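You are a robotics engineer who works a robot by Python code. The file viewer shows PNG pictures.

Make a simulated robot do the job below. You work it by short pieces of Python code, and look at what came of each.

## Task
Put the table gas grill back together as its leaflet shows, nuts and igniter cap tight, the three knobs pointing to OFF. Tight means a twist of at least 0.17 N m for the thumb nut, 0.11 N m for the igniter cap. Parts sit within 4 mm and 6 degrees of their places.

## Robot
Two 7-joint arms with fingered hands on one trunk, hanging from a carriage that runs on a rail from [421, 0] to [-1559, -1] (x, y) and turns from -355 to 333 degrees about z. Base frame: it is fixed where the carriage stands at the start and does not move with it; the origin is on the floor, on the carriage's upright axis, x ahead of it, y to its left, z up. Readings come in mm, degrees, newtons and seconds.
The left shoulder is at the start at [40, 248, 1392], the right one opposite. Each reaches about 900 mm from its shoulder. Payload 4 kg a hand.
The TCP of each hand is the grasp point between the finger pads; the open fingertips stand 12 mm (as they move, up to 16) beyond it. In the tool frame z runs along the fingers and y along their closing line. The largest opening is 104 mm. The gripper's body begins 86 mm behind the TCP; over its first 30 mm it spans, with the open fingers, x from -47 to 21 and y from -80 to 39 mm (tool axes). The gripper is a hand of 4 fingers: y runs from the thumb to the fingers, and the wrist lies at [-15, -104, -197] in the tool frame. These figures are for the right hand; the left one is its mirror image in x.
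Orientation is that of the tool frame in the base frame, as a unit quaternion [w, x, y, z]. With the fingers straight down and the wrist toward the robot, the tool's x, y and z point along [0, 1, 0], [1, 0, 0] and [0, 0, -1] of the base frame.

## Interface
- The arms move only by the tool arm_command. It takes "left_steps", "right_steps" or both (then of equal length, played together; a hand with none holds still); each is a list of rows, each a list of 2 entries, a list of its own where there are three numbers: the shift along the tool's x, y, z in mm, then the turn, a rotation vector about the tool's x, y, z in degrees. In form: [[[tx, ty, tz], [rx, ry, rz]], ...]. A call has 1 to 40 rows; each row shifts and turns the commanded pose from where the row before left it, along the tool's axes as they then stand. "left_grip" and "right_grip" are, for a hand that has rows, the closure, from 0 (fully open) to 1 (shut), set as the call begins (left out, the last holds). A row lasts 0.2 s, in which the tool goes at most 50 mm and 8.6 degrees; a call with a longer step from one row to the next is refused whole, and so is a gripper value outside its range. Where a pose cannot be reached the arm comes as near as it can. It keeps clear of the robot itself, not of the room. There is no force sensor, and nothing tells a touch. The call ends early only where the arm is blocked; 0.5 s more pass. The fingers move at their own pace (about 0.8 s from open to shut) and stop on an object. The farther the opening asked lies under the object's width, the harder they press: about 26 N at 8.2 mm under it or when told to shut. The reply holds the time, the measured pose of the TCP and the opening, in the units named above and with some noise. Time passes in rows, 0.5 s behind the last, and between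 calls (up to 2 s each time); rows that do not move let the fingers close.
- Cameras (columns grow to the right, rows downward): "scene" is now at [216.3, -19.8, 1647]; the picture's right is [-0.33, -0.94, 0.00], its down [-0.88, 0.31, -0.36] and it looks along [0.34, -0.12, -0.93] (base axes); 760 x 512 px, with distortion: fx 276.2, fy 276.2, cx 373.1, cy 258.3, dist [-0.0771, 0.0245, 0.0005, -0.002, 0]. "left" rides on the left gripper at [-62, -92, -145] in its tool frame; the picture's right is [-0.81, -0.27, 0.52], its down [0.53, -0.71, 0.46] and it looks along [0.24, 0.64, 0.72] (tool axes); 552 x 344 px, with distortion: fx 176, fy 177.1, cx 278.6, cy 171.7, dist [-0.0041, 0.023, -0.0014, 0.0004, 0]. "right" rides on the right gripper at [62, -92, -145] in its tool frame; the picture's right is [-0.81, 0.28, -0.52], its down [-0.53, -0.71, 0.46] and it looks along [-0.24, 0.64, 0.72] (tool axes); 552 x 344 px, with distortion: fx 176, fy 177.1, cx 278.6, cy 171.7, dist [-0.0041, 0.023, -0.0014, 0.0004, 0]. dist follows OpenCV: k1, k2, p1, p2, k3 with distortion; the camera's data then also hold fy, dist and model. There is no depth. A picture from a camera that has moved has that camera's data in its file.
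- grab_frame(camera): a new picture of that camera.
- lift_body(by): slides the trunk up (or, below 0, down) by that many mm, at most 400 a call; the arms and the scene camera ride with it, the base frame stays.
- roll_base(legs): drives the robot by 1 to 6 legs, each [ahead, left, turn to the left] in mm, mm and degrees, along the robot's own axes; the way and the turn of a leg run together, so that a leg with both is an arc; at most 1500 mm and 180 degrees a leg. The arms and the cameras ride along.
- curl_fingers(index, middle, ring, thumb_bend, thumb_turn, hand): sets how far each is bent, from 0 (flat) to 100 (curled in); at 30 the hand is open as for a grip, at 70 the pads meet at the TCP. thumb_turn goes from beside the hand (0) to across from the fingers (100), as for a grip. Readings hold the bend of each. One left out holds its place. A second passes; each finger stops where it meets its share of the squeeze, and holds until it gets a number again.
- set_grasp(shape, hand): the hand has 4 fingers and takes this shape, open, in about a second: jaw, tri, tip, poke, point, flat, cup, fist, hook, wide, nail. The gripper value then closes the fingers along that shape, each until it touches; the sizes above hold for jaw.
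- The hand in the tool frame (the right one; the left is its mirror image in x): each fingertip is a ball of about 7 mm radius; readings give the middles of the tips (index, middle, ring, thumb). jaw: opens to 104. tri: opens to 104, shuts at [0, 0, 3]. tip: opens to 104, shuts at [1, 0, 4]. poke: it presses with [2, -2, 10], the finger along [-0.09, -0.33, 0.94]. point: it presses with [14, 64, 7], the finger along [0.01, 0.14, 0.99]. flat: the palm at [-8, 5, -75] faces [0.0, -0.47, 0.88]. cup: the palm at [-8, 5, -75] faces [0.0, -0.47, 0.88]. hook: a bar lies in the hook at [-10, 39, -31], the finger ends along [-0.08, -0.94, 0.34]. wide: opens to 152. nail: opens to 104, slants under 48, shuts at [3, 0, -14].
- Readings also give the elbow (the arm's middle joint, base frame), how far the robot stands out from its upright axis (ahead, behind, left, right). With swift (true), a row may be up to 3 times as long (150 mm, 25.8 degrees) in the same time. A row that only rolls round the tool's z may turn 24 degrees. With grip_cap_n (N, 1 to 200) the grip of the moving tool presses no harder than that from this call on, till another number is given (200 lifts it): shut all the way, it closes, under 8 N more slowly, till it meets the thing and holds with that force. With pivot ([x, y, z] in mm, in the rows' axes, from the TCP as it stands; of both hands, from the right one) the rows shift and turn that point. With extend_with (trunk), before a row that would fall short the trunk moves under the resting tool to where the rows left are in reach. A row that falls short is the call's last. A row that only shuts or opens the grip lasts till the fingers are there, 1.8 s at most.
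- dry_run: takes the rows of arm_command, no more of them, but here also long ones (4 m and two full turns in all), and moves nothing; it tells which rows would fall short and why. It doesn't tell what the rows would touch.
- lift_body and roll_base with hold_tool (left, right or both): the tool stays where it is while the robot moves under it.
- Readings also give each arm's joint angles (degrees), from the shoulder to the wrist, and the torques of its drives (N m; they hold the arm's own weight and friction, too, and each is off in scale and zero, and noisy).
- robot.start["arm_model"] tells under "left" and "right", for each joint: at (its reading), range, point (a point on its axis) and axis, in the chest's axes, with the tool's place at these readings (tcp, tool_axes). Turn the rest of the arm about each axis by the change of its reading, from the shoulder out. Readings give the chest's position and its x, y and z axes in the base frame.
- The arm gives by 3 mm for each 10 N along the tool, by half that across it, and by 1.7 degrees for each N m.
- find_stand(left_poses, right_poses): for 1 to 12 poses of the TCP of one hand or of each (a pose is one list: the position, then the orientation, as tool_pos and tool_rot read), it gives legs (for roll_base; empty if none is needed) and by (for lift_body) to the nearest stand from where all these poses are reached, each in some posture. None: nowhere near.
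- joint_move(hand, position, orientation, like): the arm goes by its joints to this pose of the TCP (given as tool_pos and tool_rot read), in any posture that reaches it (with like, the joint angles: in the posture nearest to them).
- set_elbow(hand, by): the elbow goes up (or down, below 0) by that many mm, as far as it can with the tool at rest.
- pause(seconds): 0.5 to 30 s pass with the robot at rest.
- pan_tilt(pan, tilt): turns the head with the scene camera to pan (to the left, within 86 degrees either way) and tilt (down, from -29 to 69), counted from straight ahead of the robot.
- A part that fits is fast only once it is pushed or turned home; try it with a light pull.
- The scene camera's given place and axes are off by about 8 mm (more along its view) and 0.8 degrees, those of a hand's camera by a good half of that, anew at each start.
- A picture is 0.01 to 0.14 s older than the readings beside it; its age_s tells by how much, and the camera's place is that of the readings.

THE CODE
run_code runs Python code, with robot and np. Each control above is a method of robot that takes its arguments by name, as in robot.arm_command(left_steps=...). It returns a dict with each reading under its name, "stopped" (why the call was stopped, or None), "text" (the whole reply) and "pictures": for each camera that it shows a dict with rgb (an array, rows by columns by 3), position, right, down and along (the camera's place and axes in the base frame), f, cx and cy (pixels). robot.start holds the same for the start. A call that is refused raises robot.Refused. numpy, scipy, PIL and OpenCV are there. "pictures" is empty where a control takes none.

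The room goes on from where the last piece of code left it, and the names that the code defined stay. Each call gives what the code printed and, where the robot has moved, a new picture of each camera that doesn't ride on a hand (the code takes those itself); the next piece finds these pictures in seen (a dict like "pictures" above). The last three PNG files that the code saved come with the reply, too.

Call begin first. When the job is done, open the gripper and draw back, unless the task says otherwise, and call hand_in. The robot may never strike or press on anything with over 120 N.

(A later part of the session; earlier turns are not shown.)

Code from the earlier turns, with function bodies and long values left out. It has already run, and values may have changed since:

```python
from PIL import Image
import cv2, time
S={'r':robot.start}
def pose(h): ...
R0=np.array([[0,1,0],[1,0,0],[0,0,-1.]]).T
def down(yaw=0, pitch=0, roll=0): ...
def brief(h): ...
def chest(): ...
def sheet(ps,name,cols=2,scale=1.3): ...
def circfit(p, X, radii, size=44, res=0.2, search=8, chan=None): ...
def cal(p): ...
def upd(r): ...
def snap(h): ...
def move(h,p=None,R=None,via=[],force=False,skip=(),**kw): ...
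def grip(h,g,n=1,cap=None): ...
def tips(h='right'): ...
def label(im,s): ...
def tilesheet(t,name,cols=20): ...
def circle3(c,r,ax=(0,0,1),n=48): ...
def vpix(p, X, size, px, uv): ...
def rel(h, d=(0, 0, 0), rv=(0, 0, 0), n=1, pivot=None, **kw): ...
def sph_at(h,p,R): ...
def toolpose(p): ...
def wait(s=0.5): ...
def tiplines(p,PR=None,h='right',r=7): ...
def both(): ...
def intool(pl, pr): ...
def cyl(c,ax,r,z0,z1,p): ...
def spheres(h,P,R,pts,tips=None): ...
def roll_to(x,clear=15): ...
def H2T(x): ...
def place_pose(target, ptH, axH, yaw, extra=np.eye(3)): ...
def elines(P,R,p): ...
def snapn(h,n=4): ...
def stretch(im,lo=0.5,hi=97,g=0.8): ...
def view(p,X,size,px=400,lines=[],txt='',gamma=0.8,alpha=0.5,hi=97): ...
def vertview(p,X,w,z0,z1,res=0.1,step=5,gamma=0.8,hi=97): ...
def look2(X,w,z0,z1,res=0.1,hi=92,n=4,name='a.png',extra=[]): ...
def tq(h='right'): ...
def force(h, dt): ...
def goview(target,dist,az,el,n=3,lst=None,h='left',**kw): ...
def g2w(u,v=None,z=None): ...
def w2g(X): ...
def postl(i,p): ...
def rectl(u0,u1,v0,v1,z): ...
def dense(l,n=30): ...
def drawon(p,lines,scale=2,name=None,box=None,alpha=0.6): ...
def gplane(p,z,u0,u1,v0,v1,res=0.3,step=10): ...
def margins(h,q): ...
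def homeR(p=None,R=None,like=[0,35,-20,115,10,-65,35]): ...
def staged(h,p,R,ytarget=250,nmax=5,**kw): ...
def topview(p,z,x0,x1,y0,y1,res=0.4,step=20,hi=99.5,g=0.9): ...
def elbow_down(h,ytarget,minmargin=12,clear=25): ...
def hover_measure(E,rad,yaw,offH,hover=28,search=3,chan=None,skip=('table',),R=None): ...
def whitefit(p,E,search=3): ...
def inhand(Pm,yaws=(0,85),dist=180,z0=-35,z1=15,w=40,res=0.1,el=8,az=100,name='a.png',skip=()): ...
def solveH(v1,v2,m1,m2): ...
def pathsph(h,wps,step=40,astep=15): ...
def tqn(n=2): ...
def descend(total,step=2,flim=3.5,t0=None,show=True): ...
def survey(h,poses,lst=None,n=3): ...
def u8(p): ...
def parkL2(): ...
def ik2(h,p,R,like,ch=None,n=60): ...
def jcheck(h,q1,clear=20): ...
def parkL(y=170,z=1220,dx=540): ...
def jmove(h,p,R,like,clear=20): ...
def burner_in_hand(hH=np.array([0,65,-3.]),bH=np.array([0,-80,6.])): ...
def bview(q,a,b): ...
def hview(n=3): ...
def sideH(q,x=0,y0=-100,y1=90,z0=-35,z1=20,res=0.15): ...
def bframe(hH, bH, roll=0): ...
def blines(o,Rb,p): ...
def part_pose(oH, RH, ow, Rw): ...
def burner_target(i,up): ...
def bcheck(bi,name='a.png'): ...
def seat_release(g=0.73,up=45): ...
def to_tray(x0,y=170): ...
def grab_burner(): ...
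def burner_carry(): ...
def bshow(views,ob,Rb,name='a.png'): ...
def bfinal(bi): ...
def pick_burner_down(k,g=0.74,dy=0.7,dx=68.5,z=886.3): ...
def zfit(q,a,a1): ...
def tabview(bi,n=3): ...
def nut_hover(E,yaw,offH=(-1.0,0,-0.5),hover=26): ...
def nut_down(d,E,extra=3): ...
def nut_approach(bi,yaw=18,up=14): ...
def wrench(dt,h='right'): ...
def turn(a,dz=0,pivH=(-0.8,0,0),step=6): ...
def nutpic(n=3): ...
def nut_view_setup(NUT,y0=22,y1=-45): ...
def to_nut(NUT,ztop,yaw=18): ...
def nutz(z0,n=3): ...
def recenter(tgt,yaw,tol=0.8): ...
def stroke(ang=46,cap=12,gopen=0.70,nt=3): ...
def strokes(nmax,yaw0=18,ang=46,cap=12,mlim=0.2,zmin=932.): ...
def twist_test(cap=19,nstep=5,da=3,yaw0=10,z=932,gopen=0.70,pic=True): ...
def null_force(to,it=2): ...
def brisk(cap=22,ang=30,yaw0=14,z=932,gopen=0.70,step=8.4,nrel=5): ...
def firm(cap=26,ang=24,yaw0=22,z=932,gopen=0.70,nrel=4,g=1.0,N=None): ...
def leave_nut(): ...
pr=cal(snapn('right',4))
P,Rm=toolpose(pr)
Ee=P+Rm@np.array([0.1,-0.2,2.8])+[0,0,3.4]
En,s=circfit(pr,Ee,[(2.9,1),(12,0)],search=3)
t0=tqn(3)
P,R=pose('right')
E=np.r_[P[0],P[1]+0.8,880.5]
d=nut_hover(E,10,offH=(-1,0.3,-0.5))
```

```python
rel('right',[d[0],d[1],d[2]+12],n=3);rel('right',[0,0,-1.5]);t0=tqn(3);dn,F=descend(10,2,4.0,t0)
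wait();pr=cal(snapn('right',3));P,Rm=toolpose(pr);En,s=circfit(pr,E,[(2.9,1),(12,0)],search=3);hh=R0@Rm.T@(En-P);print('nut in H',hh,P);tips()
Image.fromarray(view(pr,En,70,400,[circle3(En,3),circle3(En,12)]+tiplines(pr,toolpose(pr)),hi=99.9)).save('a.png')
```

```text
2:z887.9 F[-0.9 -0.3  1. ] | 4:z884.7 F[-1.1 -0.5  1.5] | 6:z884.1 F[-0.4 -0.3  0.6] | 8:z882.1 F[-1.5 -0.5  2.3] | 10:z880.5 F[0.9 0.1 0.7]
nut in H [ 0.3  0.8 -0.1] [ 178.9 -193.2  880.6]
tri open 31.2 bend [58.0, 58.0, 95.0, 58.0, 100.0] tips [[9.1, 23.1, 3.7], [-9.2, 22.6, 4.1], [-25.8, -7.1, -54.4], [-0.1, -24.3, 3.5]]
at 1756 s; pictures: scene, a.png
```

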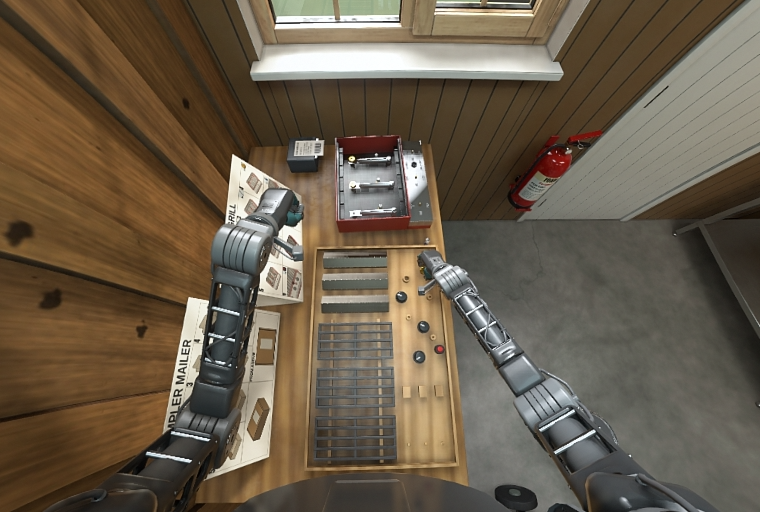

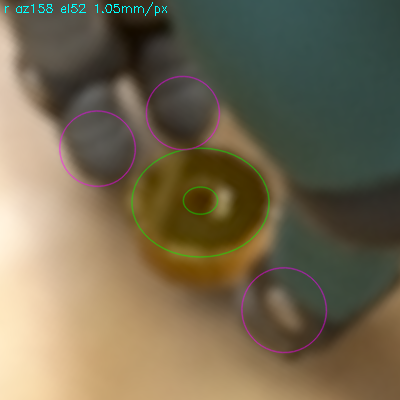

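```python
grip('right',1,cap=5);grip('right',1,cap=10);tips()
rel('right',[0,0,24],n=3);P,R=pose('right');move('right',P+[0,0,70],R,skip=('table',),quiet=True);tips()
T=inhand([140,-200,1040],yaws=(30,-25),z0=-25,z1=15,name=None)
qr,ql=hview(3);tilesheet(T+[view(qr,np.array([0,0,1.]),40,400,[circle3([0,0,1.],3),circle3([0,0,1.],12)],hi=99.5)],'a.png')
```

```text
tri open 14.2 bend [64.0, 66.0, 98.0, 63.0, 100.0] tips [[8.6, 13.7, 4.7], [-9.7, 12.8, 3.5], [-25.5, -7.4, -59.3], [0.0, -18.2, 2.9]]
tri open 14.3 bend [64.0, 66.0, 100.0, 63.0, 100.0] tips [[8.6, 13.7, 4.7], [-9.7, 12.8, 3.5], [-24.9, -3.9, -65.1], [0.0, -18.2, 2.9]]
at 1768 s; pictures: scene, a.png
```

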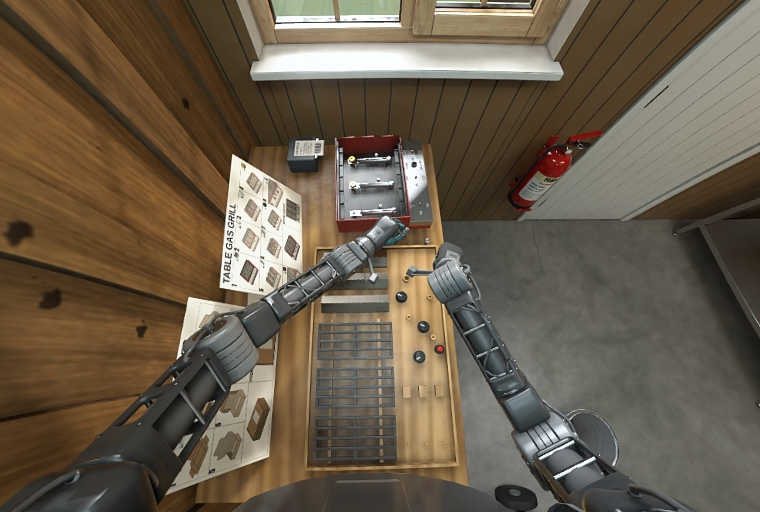

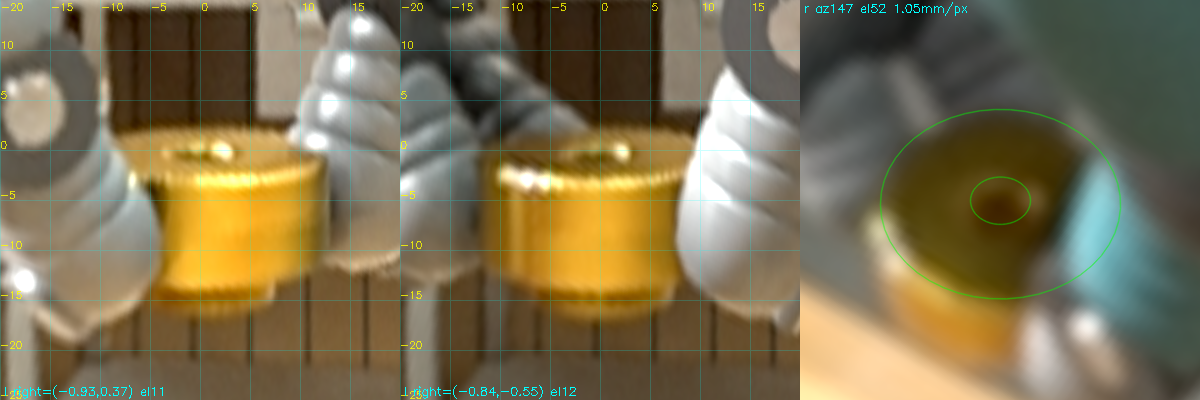

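```python
ptH=np.array([-0.3,0.2,-13.8]);axH=np.array([0,0,1.])
to_tray(-30);ST=nut_approach(-1);print(ST);tips();brief('left')
T=look2(ST,50,905,965,res=0.12)
```

```text
left t 1770.7 pos [ 264.3 -107.6 1092.1] yaw -38.6 z [0.393, -0.548, -0.738] open 0.0 q [31.5, 13.4, -61.2, 68.3, 32.3, 2.4, 10.4] elb [-107.3, 293.8, 1274.2]
left t 1773.8 pos [ 211.   170.4 1218.9] yaw -5.2 z [0.26, -0.023, -0.965] open 0.0 q [3.9, 12.4, -14.0, 121.5, 1.3, -70.9, 15.2] elb [-233.1, 308.8, 1224.4]
chest [-31.0, 0.0, 1540.8]
no view 0
no view 0
right t 1786.3 pos [385.7  49.2 959.4] yaw 18.1 z [-0.002, 0.001, -1.0] open 11.9 q [7.8, 7.2, -53.3, 85.2, -13.3, -54.5, 42.2] elb [69.9, -264.6, 1222.8]
[385.2  49.1 930.2]
tri open 11.9 bend [65.0, 66.0, 100.0, 66.0, 100.0] tips [[9.0, 12.8, 3.0], [-8.4, 11.9, 3.6], [-24.9, -3.9, -65.1], [0.1, -18.7, 3.2]]
left t 1786.3 pos [477.5 184.6 941. ] yaw -21.4 z [-0.238, -0.205, -0.95] open 0.0 q [10.5, 16.1, -16.5, 72.2, 40.8, -54.1, -13.3] elb [97.6, 332.9, 1236.9]
at 1787 s; pictures: scene, a.png
```

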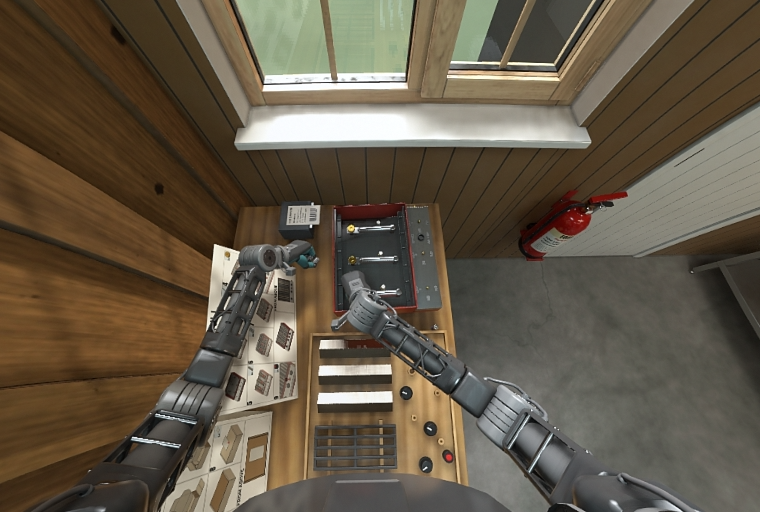

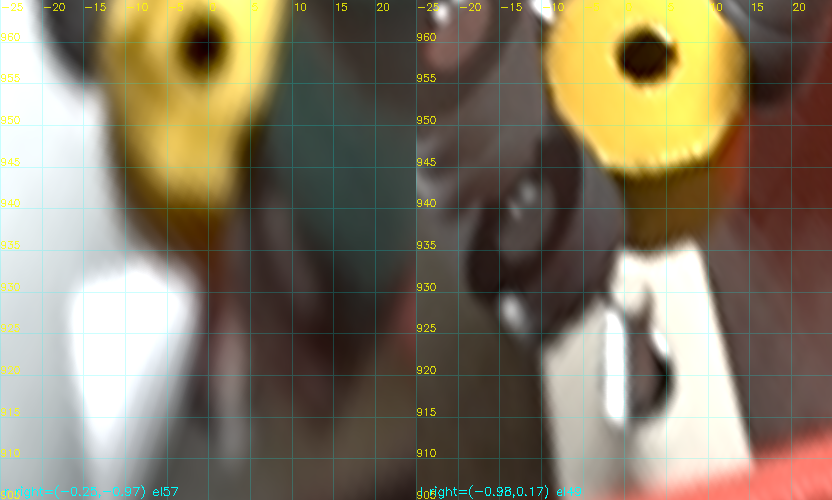

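```python
rel('right',[2.0,-1.8,-10],n=2);T=look2(ST,40,910,960,res=0.1,hi=97);print(pose('right')[0],toolpose(S['pr'])[0]);tips()
```

```text
[387.6  46.8 949.2] [387.3  47.  949. ]
tri open 11.9 bend [65.0, 66.0, 100.0, 66.0, 100.0] tips [[9.0, 12.8, 3.0], [-8.4, 11.9, 3.6], [-24.9, -3.9, -65.1], [0.1, -18.7, 3.2]]
at 1788 s; pictures: scene, a.png
```

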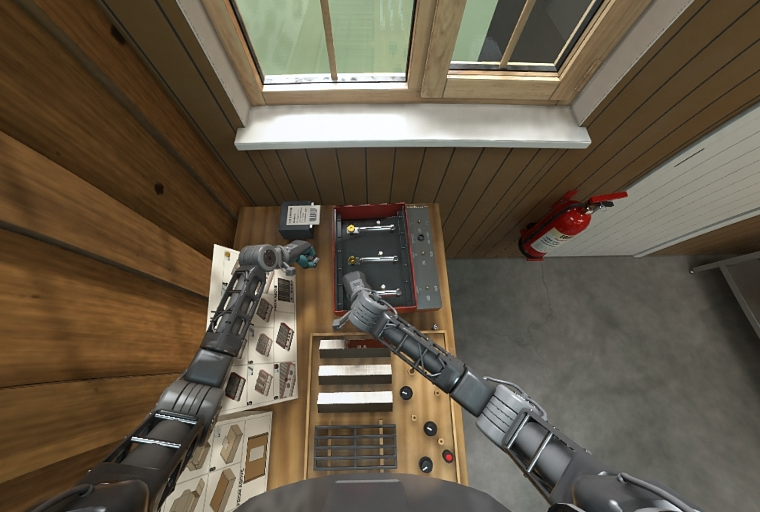

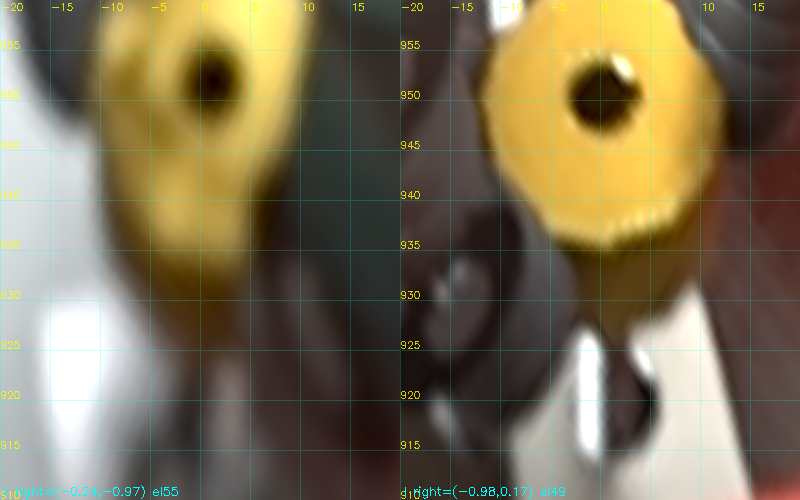

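```python
rel('right',[0,0.3,-3.5]);rel('right',[0,0,-1]);t0=tqn(3);dn,F=descend(10.5,1.3,3.0,t0);T=look2(ST,40,910,960,res=0.1,hi=97);print(pose('right')[0],toolpose(S['pr'])[0]);tips()
```

```text
1:z942.7 F[-0.   0.2  0.1] | 3:z940.7 F[-0.8 -0.7  0.9] | 4:z941.9 F[-0.4 -0.6  0.6] | 5:z939.4 F[-0.5 -0.6  0.5] | 6:z939.3 F[-1.1 -0.7  1. ] | 8:z937.4 F[-1.  -0.6  1.1] | 9:z936.7 F[ 0.8  0.9 -1.5] | 10:z935.9 F[-1.2  0.3  2.2] | 10:z935.9 F[-1.4  0.1  2.6]
[388.9  47.7 935.9] [388.1  48.5 935.9]
tri open 12.6 bend [65.0, 67.0, 100.0, 64.0, 100.0] tips [[9.0, 12.8, 3.0], [-8.4, 11.9, 3.6], [-24.9, -3.9, -65.1], [0.0, -19.7, 3.7]]
at 1795 s; pictures: scene, a.png
```

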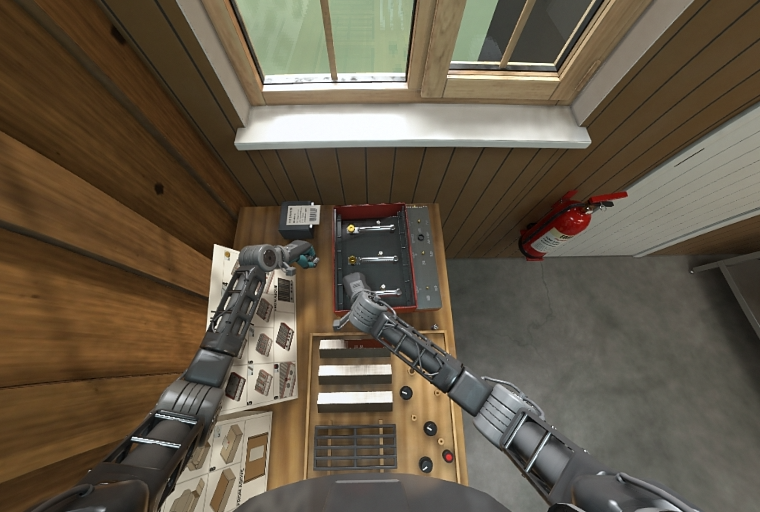

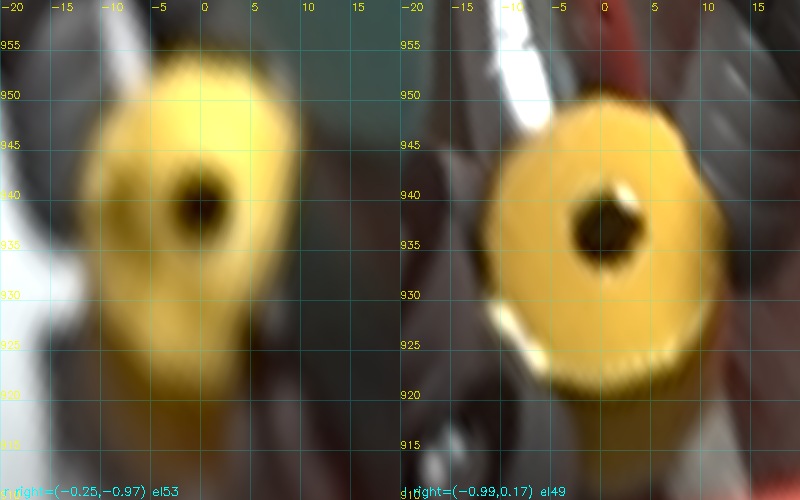

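```python
turn(-44,-0.8);tips();pl0=cal(snapn('left',2))
grip('right',0.71,n=3);tips();T=look2(ST,40,910,960,res=0.1,hi=97,name=None)
tilesheet([cv2.resize(t,(400,500)) for t in T]+[view(S['pl'],ST+[-25,0,35],170,500)],'a.png')
Image.fromarray(view(S['pr'],ST+[-25,0,35],170,500)).save('b.png')
```

```text
tri open 12.6 bend [66.0, 67.0, 100.0, 66.0, 100.0] tips [[9.0, 12.8, 3.0], [-8.4, 11.9, 3.6], [-24.9, -3.9, -65.1], [0.0, -19.7, 3.7]]
tri open 31.1 bend [58.0, 59.0, 95.0, 58.0, 100.0] tips [[9.1, 21.6, 4.7], [-9.0, 21.5, 2.1], [-25.2, -7.5, -56.0], [-0.6, -23.5, 3.3]]
at 1799 s; pictures: scene, a.png, b.png
```

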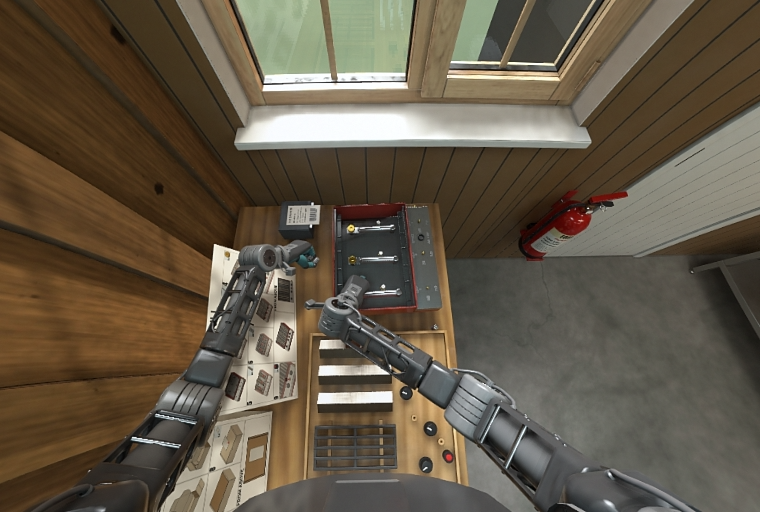

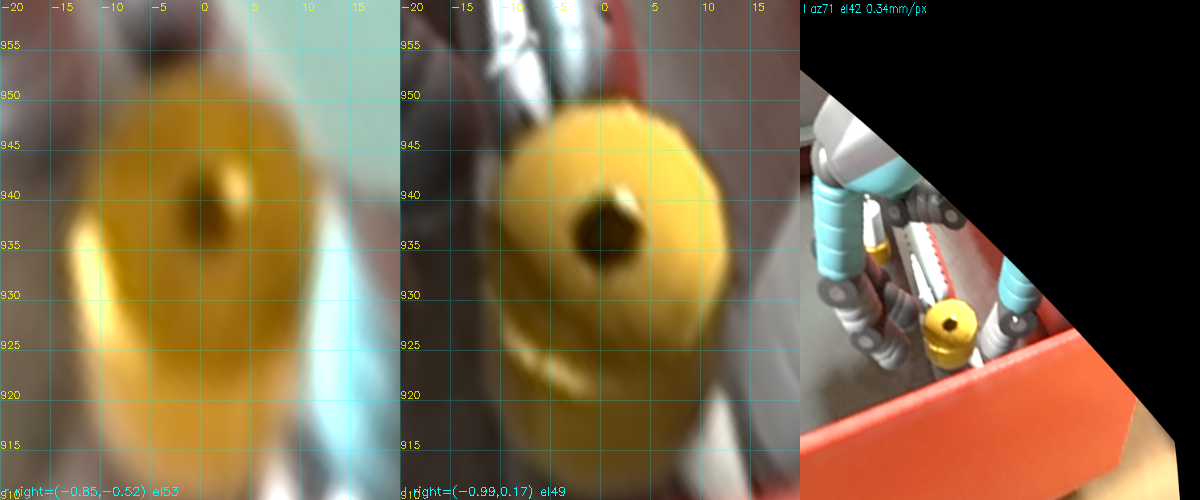

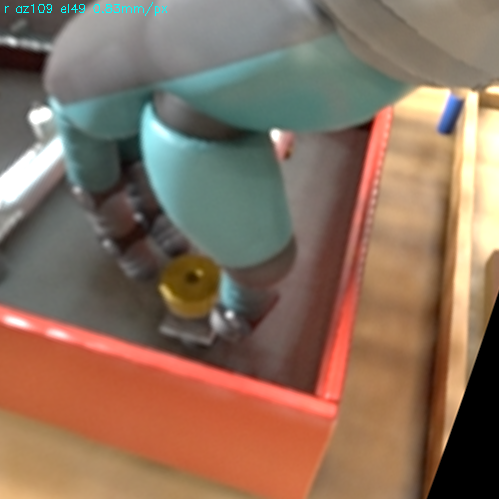

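```python
NUT=ST+[-0.5,-0.4,0];turn(44,0,step=8.4);wait();REF=snap('left');S['nz']=nutz(937);print(S['nz'],pose('right')[0])
strokes(14,ang=48,cap=12)
```

```text
935.8447685323923 [386.7  46.1 933.7]
F [ 0.7  0.8 -1.9] Mz -0.01 dq7 -0.03 tipx [ 9.5 -9.5 -0.2] nut z 935.89 tcp [385.4  50.8 934.1]
F [ 0.2  2.7 -2.3] Mz 0.01 dq7 -0.03 tipx [  8.4 -10.3   0.1] nut z 935.56 tcp [386.9  48.2 935.3]
F [ 2.6  2.1 -0.7] Mz 0.07 dq7 -0.13 tipx [ 8.8 -8.3  0.7] nut z 935.28 tcp [384.4  47.1 935.6]
F [ 2.7 -0.3 -0.8] Mz 0.13 dq7 0.00 tipx [ 9.9 -9.   0.3] nut z 935.41 tcp [384.9  49.3 934.8]
F [-0.   1.1  0.4] Mz -0.05 dq7 0.02 tipx [ 8.9 -7.9 -0.1] nut z 935.16 tcp [385.6  48.8 933.6]
F [ 2.2 -0.5  0. ] Mz 0.02 dq7 -0.07 tipx [10.4 -9.1  0.2] nut z 934.65 tcp [384.5  50.2 934.1]
F [2.4 1.  2.5] Mz -0.07 dq7 -0.07 tipx [ 8.1 -9.5 -0.1] nut z 934.83 tcp [386.4  48.1 933. ]
F [ 0.1  1.2 -0.2] Mz -0.05 dq7 0.00 tipx [ 7.9 -9.8  0.1] nut z 934.71 tcp [384.6  47.5 935. ]
F [ 4.   3.4 -1.8] Mz -0.02 dq7 -0.09 tipx [ 8.9 -7.3  1.4] nut z 934.49 tcp [385.   49.5 932.2]
F [ 2.6  3.  -1.9] Mz 0.07 dq7 -0.09 tipx [ 8.3 -9.  -0.3] nut z 934.37 tcp [386.3  48.  934.9]
F [ 3.8  2.6 -2.1] Mz 0.10 dq7 -0.11 tipx [ 8.9 -8.5  0.2] nut z 934.30 tcp [384.3  48.6 932.2]
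F [ 2.6  4.1 -1.5] Mz -0.08 dq7 -0.13 tipx [ 8.9 -8.6  1.3] nut z 934.21 tcp [384.3  49.2 933.5]
F [ 3.4  3.6 -2. ] Mz -0.07 dq7 -0.12 tipx [ 9.9 -9.5  1.6] nut z 933.96 tcp [385.3  47.3 932.5]
F [ 4.8  0.7 -1.6] Mz 0.10 dq7 -0.08 tipx [10.3 -7.9  1.4] nut z 933.72 tcp [384.5  50.6 933.2]
at 1930 s; pictures: scene, a.png
```

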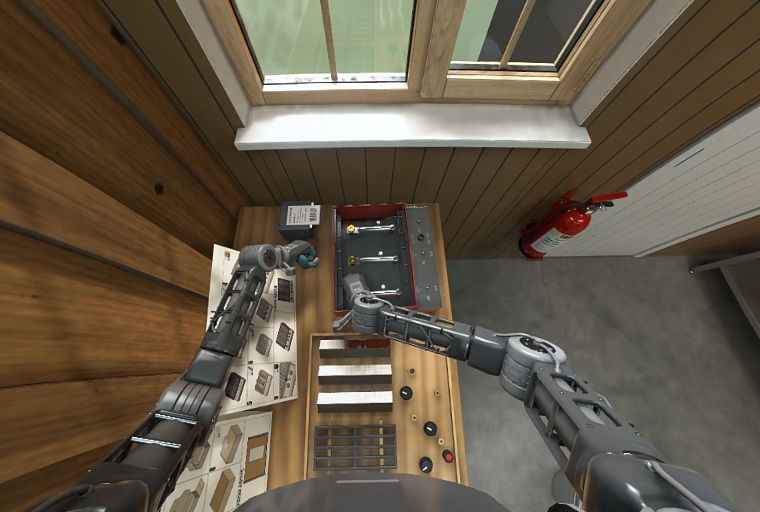

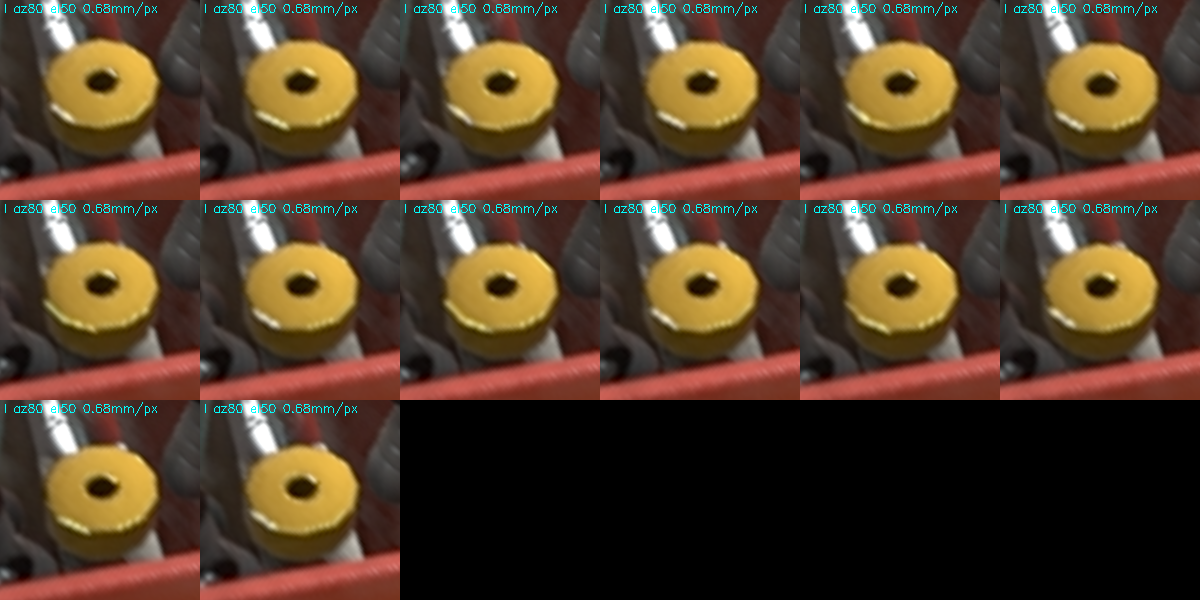

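```python
NUT=NUT+[0.5,0.5,0];strokes(22,ang=48,cap=14,mlim=0.2)
```

```text
F [ 3.3  2.1 -1.7] Mz 0.03 dq7 -0.11 tipx [ 7.8 -8.4  0.7] nut z 934.81 tcp [386.6  49.5 933.4]
F [ 2.9  0.1 -0.6] Mz 0.06 dq7 -0.03 tipx [ 8.7 -7.6 -0.4] nut z 934.18 tcp [383.3  50.8 932.6]
F [ 0.3  0.2 -0.2] Mz 0.06 dq7 -0.02 tipx [ 8.5 -9.7  0.2] nut z 934.22 tcp [386.   48.4 933.4]
F [ 3.1 -0.1 -0.5] Mz 0.05 dq7 -0.07 tipx [ 9.1 -8.8  0.3] nut z 934.12 tcp [386.2  49.7 934. ]
F [ 5.   1.5 -2.1] Mz 0.04 dq7 -0.17 tipx [ 9.2 -9.4 -1. ] nut z 933.69 tcp [386.2  49.3 933.1]
F [ 2.9  2.5 -3. ] Mz 0.12 dq7 -0.09 tipx [  9.3 -10.2   0.4] nut z 933.56 tcp [385.8  49.5 934.5]
F [ 3.7  3.2 -2.6] Mz -0.06 dq7 -0.12 tipx [ 9.4 -8.8  0.5] nut z 933.51 tcp [384.8  49.6 932.5]
F [ 3.7  3.8 -2.5] Mz 0.01 dq7 -0.13 tipx [ 9.1 -8.1  0.9] nut z 933.66 tcp [384.7  48.5 933.3]
F [ 3.3  1.2 -1.7] Mz 0.04 dq7 -0.08 tipx [ 9.  -8.3 -0.7] nut z 933.10 tcp [384.3  49.7 931.5]
F [ 5.5 -0.5 -0.1] Mz 0.04 dq7 -0.12 tipx [10.3 -8.3 -0.1] nut z 933.21 tcp [386.6  51.2 932.5]
F [ 2.2 -0.2  0. ] Mz 0.00 dq7 -0.03 tipx [ 9.1 -8.  -0.7] nut z 933.08 tcp [385.6  48.1 933.9]
F [ 4.8  1.2 -1.5] Mz 0.11 dq7 -0.17 tipx [  8.8 -10.    1.1] nut z 933.07 tcp [384.4  49.2 930.8]
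F [ 2.3  0.  -0.5] Mz -0.01 dq7 -0.06 tipx [ 9.  -9.6  0.1] nut z 932.56 tcp [387.5  48.5 931.6]
F [ 3.2  1.7 -1.1] Mz 0.05 dq7 -0.10 tipx [ 8.7 -8.8 -1. ] nut z 932.78 tcp [386.6  49.2 933.1]
F [ 2.9  0.6 -1. ] Mz 0.08 dq7 -0.06 tipx [ 9.1 -7.7  0.8] nut z 932.50 tcp [383.5  50.9 932. ]
F [ 1.2  4.5 -1.9] Mz -0.15 dq7 -0.07 tipx [ 9.4 -7.8  0.5] nut z 931.96 tcp [384.5  48.5 931.4]
F [ 3.1 -0.1 -0.8] Mz 0.01 dq7 -0.01 tipx [ 9.1 -8.   0.2] nut z 932.49 tcp [386.1  48.8 931.1]
F [ 5.6  2.5 -0.7] Mz 0.04 dq7 -0.09 tipx [ 7.7 -8.1 -1. ] nut z 931.99 tcp [386.1  51.5 931.8]
F [ 3.2  3.9 -1.7] Mz 0.04 dq7 0.02 tipx [ 9.  -8.7 -2.5] nut z 932.45 tcp [386.1  48.2 932.1]
F [0.1 1.8 0.6] Mz 0.14 dq7 0.10 tipx [ 9.  -8.9 -0.1] nut z 932.35 tcp [385.8  48.6 931.7]
F [ 2.5  3.8 -2.4] Mz 0.10 dq7 0.04 tipx [ 9.2 -8.1  0.6] nut z 932.37 tcp [384.5  49.  932.9]
F [11.  12.3 -6.1] Mz -0.05 dq7 -0.36 tipx [ 8.7 -7.9  4. ] nut z 932.25 tcp [386.5  49.1 930.2]
at 2134 s; pictures: scene, a.png
```

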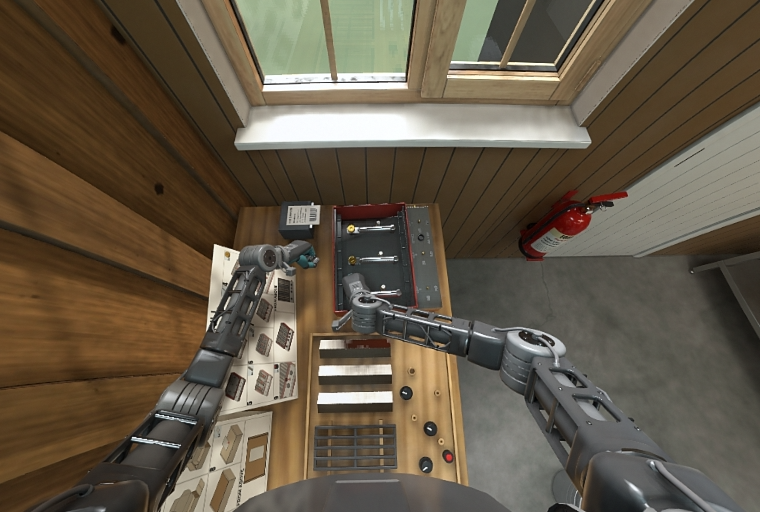

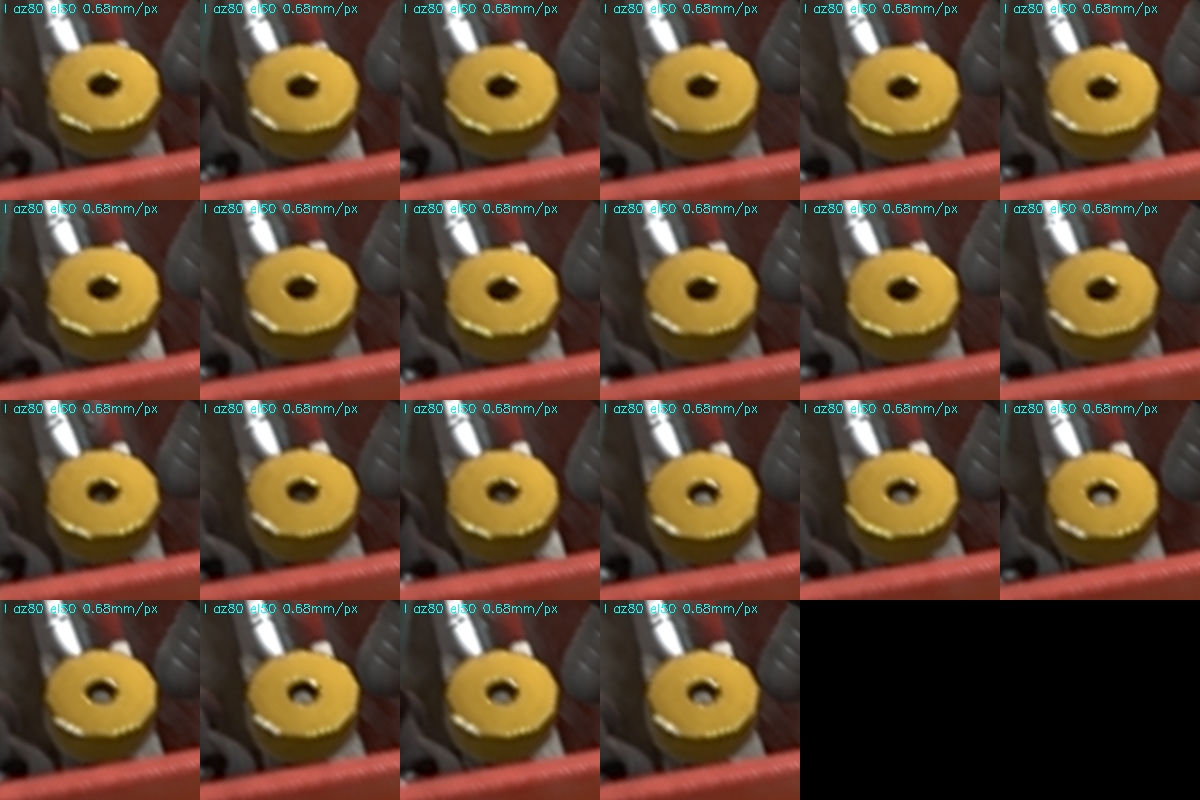

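```python
NUT=NUT+[1.0,0.4,0];strokes(2,ang=48,cap=18,mlim=0.33)
```

```text
F [ 7.3 10.7 -5.2] Mz 0.08 dq7 -0.10 tipx [ 9.  -9.   0.3] nut z 932.53 tcp [386.1  49.8 932.1]
F [ 8.9  4.6 -4. ] Mz 0.14 dq7 -0.13 tipx [ 8.7 -9.2 12.7] nut z 932.81 tcp [387.3  50.5 932.4]
at 2152 s; pictures: scene, a.png
```

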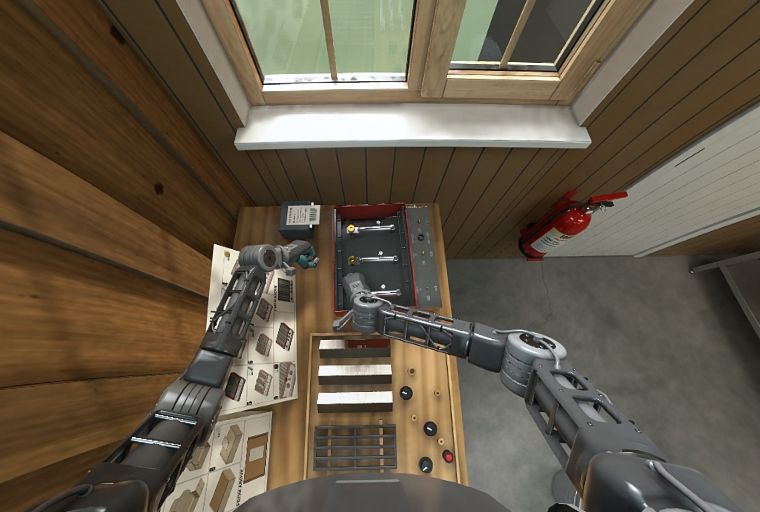

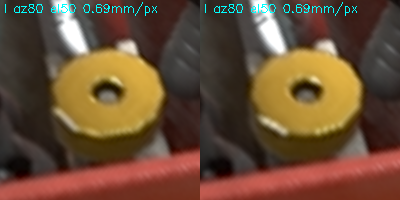

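```python
NUT=ST+[-0.7,-1.6,0];strokes(3,ang=48,cap=17,mlim=0.33)
```

```text
F [ 4.9  9.2 -5.4] Mz 0.15 dq7 -0.02 tipx [  9.2 -10.3   7.9] nut z 930.17 tcp [385.4  47.1 932.2]
F [ 5.6  5.6 -4.6] Mz 0.26 dq7 -0.02 tipx [ 7.9 -8.7 12. ] nut z 930.20 tcp [385.   48.6 931.1]
F [ 2.   4.2 -1.7] Mz 0.17 dq7 0.08 tipx [10.4 -8.6 -0.2] nut z 930.08 tcp [384.8  47.5 932.5]
at 2181 s; pictures: scene, a.png
```

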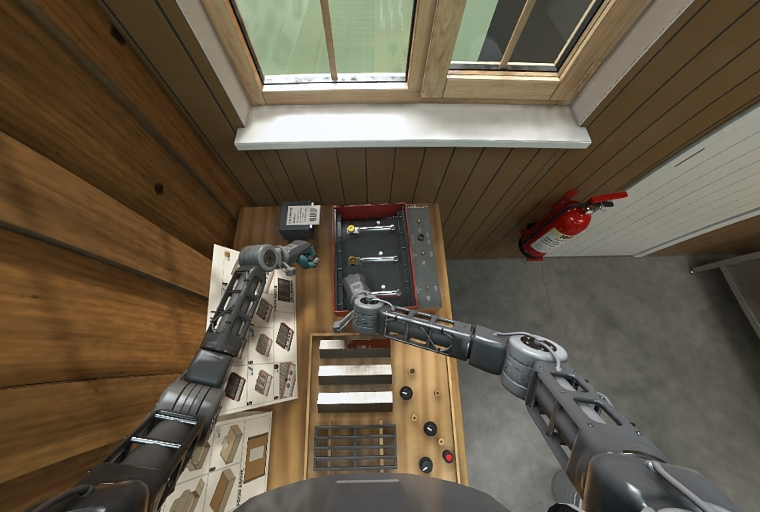

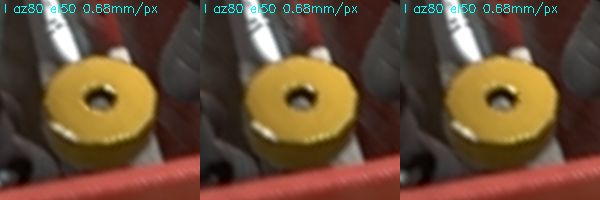

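```python
def nutintool(zt=931.6):
    wait();pr=cal(snapn('right',4));P,Rm=toolpose(pr);E=np.r_[NUT[:2],zt];En,s=circfit(pr,E,[(2.9,1),(12,0)],search=3)
    print('nut in tool',Rm.T@(En-P),'nut',En,'P',P,'s %.1f'%s);return view(pr,En,60,350,[circle3(En,3),circle3(En,12)]+tiplines(pr,toolpose(pr)),hi=99.5)
recenter(np.r_[NUT[:2],932]+down(18)@H2T([0.5,0,0]),18)
T=[nutintool()];turn(-24,pivH=(-0.5,0,0));T.append(nutintool());turn(-24,pivH=(-0.5,0,0));T.append(nutintool());turn(48,pivH=(-0.5,0,0),step=8.4);tilesheet(T,'a.png');tips()
```

```text
nut in tool [-1.5  1.9  0.5] nut [388.1  46.4 931.6] P [385.9  47.3 932.1] s 3.5
nut in tool [-0.4  1.   0.1] nut [386.1  46.5 931.6] P [385.2  47.1 931.7] s 2.0
nut in tool [1.3 0.9 0.3] nut [385.4  47.2 931.6] P [383.9  46.5 931.9] s 1.8
tri open 31.9 bend [58.0, 58.0, 95.0, 57.0, 100.0] tips [[9.7, 21.9, 4.4], [-9.5, 22.8, 4.5], [-25.2, -6.3, -56.5], [-0.1, -23.4, 2.3]]
at 2187 s; pictures: scene, a.png
```

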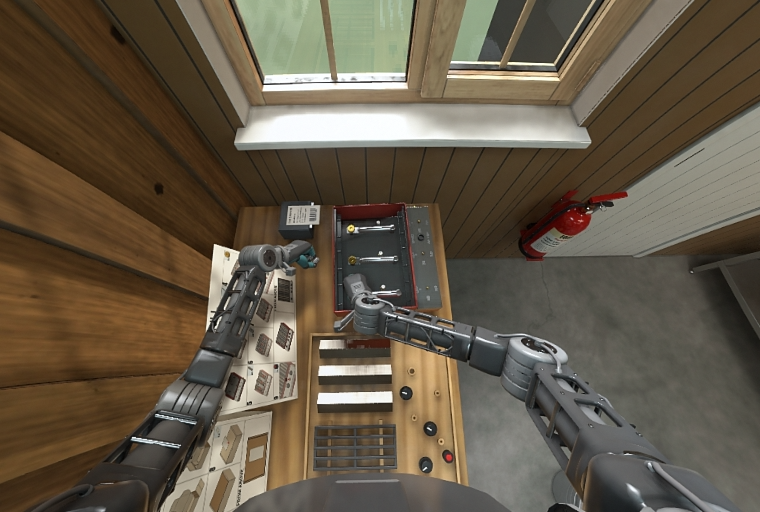

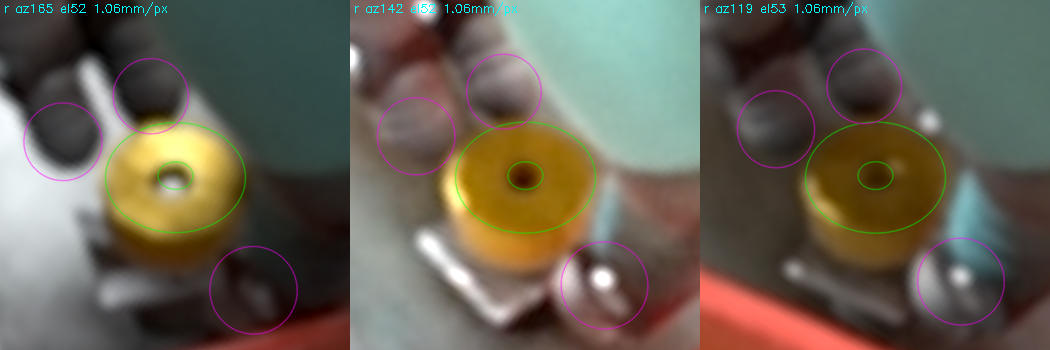

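```python
NUT=ST+[0.3,-2.9,0];S['nz']=930;strokes(3,ang=48,cap=17,mlim=0.33)
```

```text
F [ 1.5  6.6 -2.6] Mz 0.25 dq7 0.14 tipx [10.2 -9.6 -1.6] nut z 928.69 tcp [386.2  46.9 931.8]
F [-7.  -8.2  3.4] Mz 0.41 dq7 0.32 tipx [ 9.8 -9.1 -8.2] nut z 928.36 tcp [386.3  46.3 931.6]
at 2206 s; pictures: scene, a.png
```

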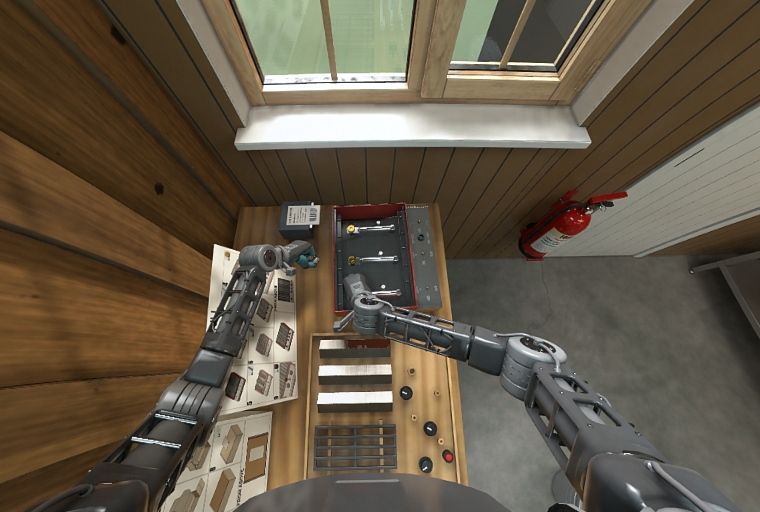

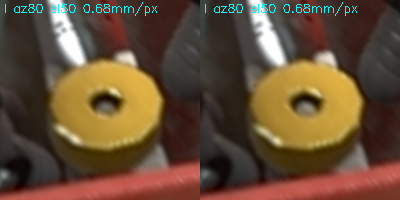

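```python
NUT_N=NUT.copy();leave_nut()
to_tray(110);P,Ra=pose('left');move('left',[600,170,1200],Ra,quiet=True);roll_to(185)
NUT=g2w(115.4,143.6,930);print(NUT);nut_view_setup(NUT);d=to_nut(NUT,931.6)
```

```text
right elbow [9.1, -430.3, 1269.4] planned [  12.4 -436.5 1274.5]
left t 2214.6 pos [ 476.7  186.3 1087.8] yaw -21.2 z [-0.236, -0.204, -0.95] open 0.0 q [9.6, 21.3, -12.9, 97.4, 39.4, -74.1, 0.0] elb [93.7, 359.7, 1243.9]
left t 2216.9 pos [ 510.2  170.  1218.8] yaw -5.1 z [0.258, -0.024, -0.966] open 0.0 q [5.4, 16.7, -16.6, 121.2, 2.6, -70.9, 19.7] elb [70.2, 328.8, 1233.3]
chest [109.0, 0.6, 1541.0]
chest [182.9, -0.1, 1541.4]
[616.8  57.8 930. ]
no view 0
no view 0
left t 2223.3 pos [621.6 237.1 963.9] yaw 34.1 z [-0.445, -0.407, -0.798] open 0.0 q [4.5, 11.9, -6.7, 84.7, 15.1, -85.2, 42.8] elb [280.1, 311.9, 1223.5]
[ 663.   204.4 1138.7]
todo [ -1.5  -0.7 -22.1]
at 2229 s; pictures: scene, a.png
```

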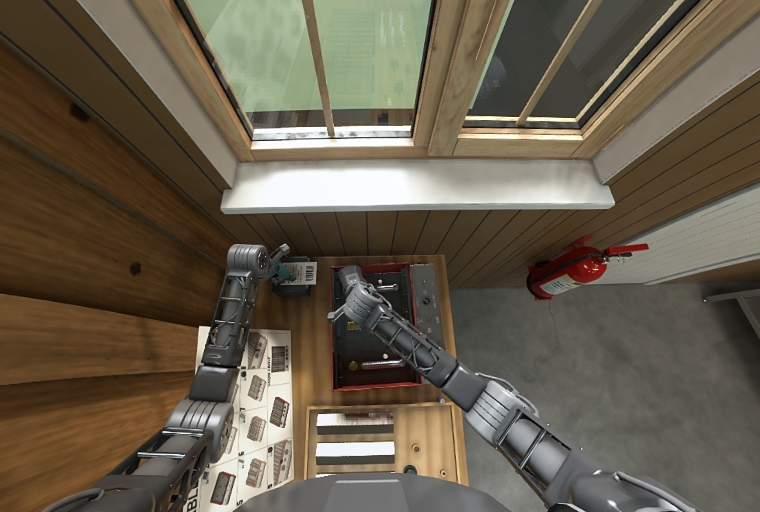

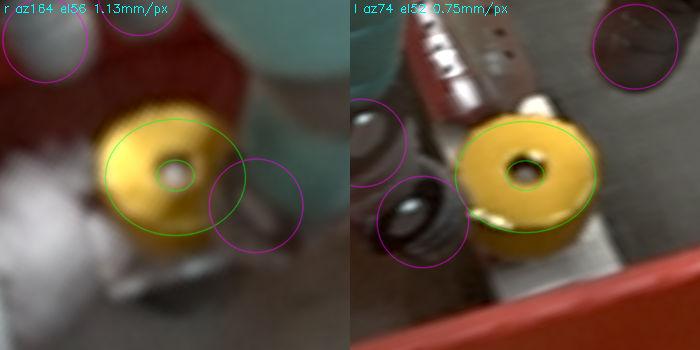

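```python
NUT=NUT+[0.5,0.3,0];rel('right',[d[0]+0.5,d[1]+0.3,d[2]+9],n=3);rel('right',[0,0,-1]);t0=tqn(2);descend(6.8,2,4,t0)
wait();REF=snap('left');S['nz']=nutz(932);T0=S['nutview'];print(S['nz']);nutintool(932)
S['nz']=932;strokes(2,ang=46,cap=17,mlim=0.33);Image.fromarray(T0).save('b.png')
```

```text
2:z937.3 F[-0.5 -0.3  0.1] | 4:z934.5 F[ 0.3  0.3 -0.6] | 6:z932.8 F[-0.4 -0.4  0.4] | 7:z931.3 F[-0.4 -0.5  0.3]
933.4066239760589
nut in tool [-1.   1.8 -0.4] nut [619.9  57.7 932. ] P [617.9  58.1 931.6] s 2.2
F [-2.9  1.  -0.2] Mz 0.12 dq7 0.18 tipx [ 8.5 -9.   1.4] nut z 933.17 tcp [618.7  56.7 932.3]
F [ 3.4  1.3 -1.7] Mz 0.28 dq7 0.05 tipx [ 9.4 -8.9  4.1] nut z 933.35 tcp [617.5  59.4 931.5]
at 2254 s; pictures: scene, a.png, b.png
```

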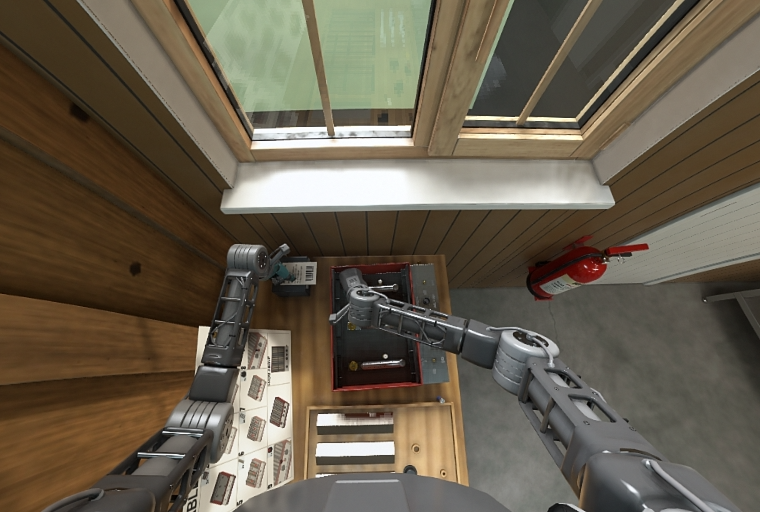

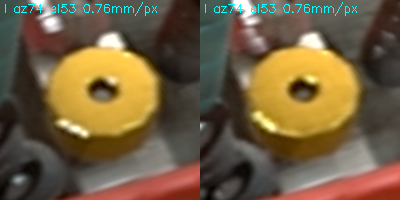

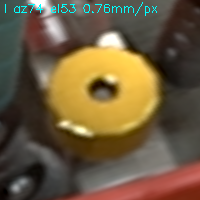

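```python
NUT=NUT+[0.2,-1.2,0];S['nz']=932;strokes(3,ang=47,cap=17,mlim=0.36,zmin=932)
```

```text
F [-4.2 -5.3  1.2] Mz 0.37 dq7 0.36 tipx [ 7.  -9.3 -2.5] nut z 931.66 tcp [617.2  56.1 931.1]
at 2263 s; pictures: scene, a.png
```

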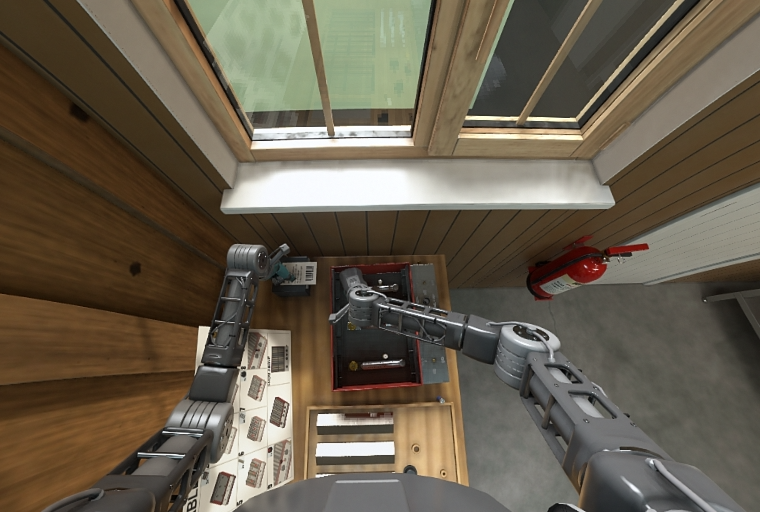

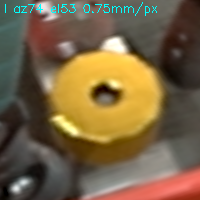

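```python
S['nz']=932;strokes(2,ang=47,cap=17,mlim=0.3,zmin=932)
```

```text
F [-3.6 -5.1  0.5] Mz 0.36 dq7 0.32 tipx [  9.2 -10.   -4.8] nut z 931.71 tcp [616.8  57.3 932.5]
at 2273 s; pictures: scene, a.png
```

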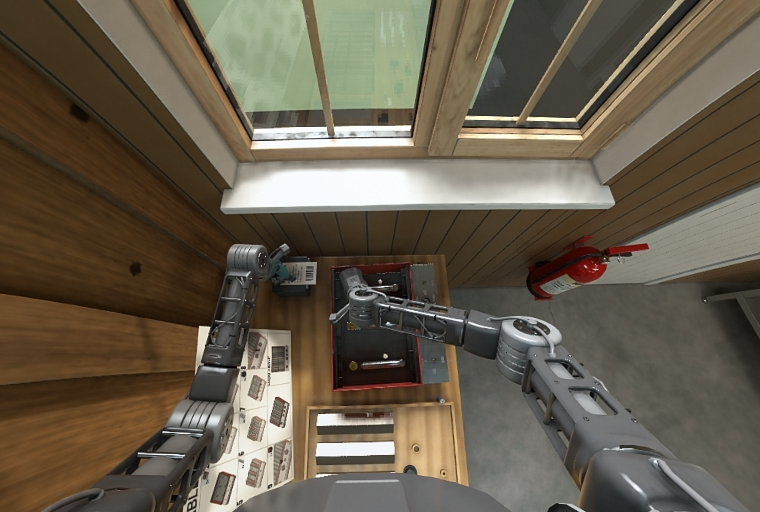

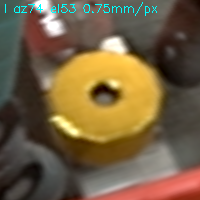

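```python
leave_nut();c=chest()[0]
move('right',[c[0]+460,-260,1080],down(0),skip=('grill',),quiet=True);elbow_down('right',440)
P,Ra=pose('left');move('left',P+[-60,-40,130],Ra);roll_to(40);parkL()
KV=[]
for tgt,az,el in((g2w(0,160,935),270,55),(g2w(0,0,935),90,60),(g2w(0,80,930),180,70)):
    p=goview(tgt,270,az,el,lst=KV,daz=25,pix=((330,430),(120,220)),n=4)
    if p is not None: print(p['position'])
sheet([u8(p) for p in KV],'a.png') if False else None
Image.fromarray(np.vstack([u8(p)['rgb'] for p in KV])).save('a.png')
```

```text
right elbow [230.4, -445.0, 1281.5] planned [ 225.6 -436.  1274.7]
left t 2281.5 pos [ 561.6  196.4 1095.4] yaw 34.2 z [-0.446, -0.405, -0.798] open 0.0 q [-3.5, 12.1, -7.6, 115.7, 14.6, -106.9, 51.1] elb [239.1, 312.1, 1221.2]
chest [42.8, -0.3, 1540.3]
left t 2285.3 pos [ 582.7  170.5 1219.5] yaw -5.2 z [0.256, -0.021, -0.966] open 0.0 q [5.7, 16.9, -16.7, 121.0, 2.6, -71.1, 19.9] elb [147.0, 332.1, 1229.0]
[ 448.8  -50.3 1173. ]
[ 485.8   16.6 1181.3]
[ 390.4  -22.3 1172.6]
at 2292 s; pictures: scene, a.png
```

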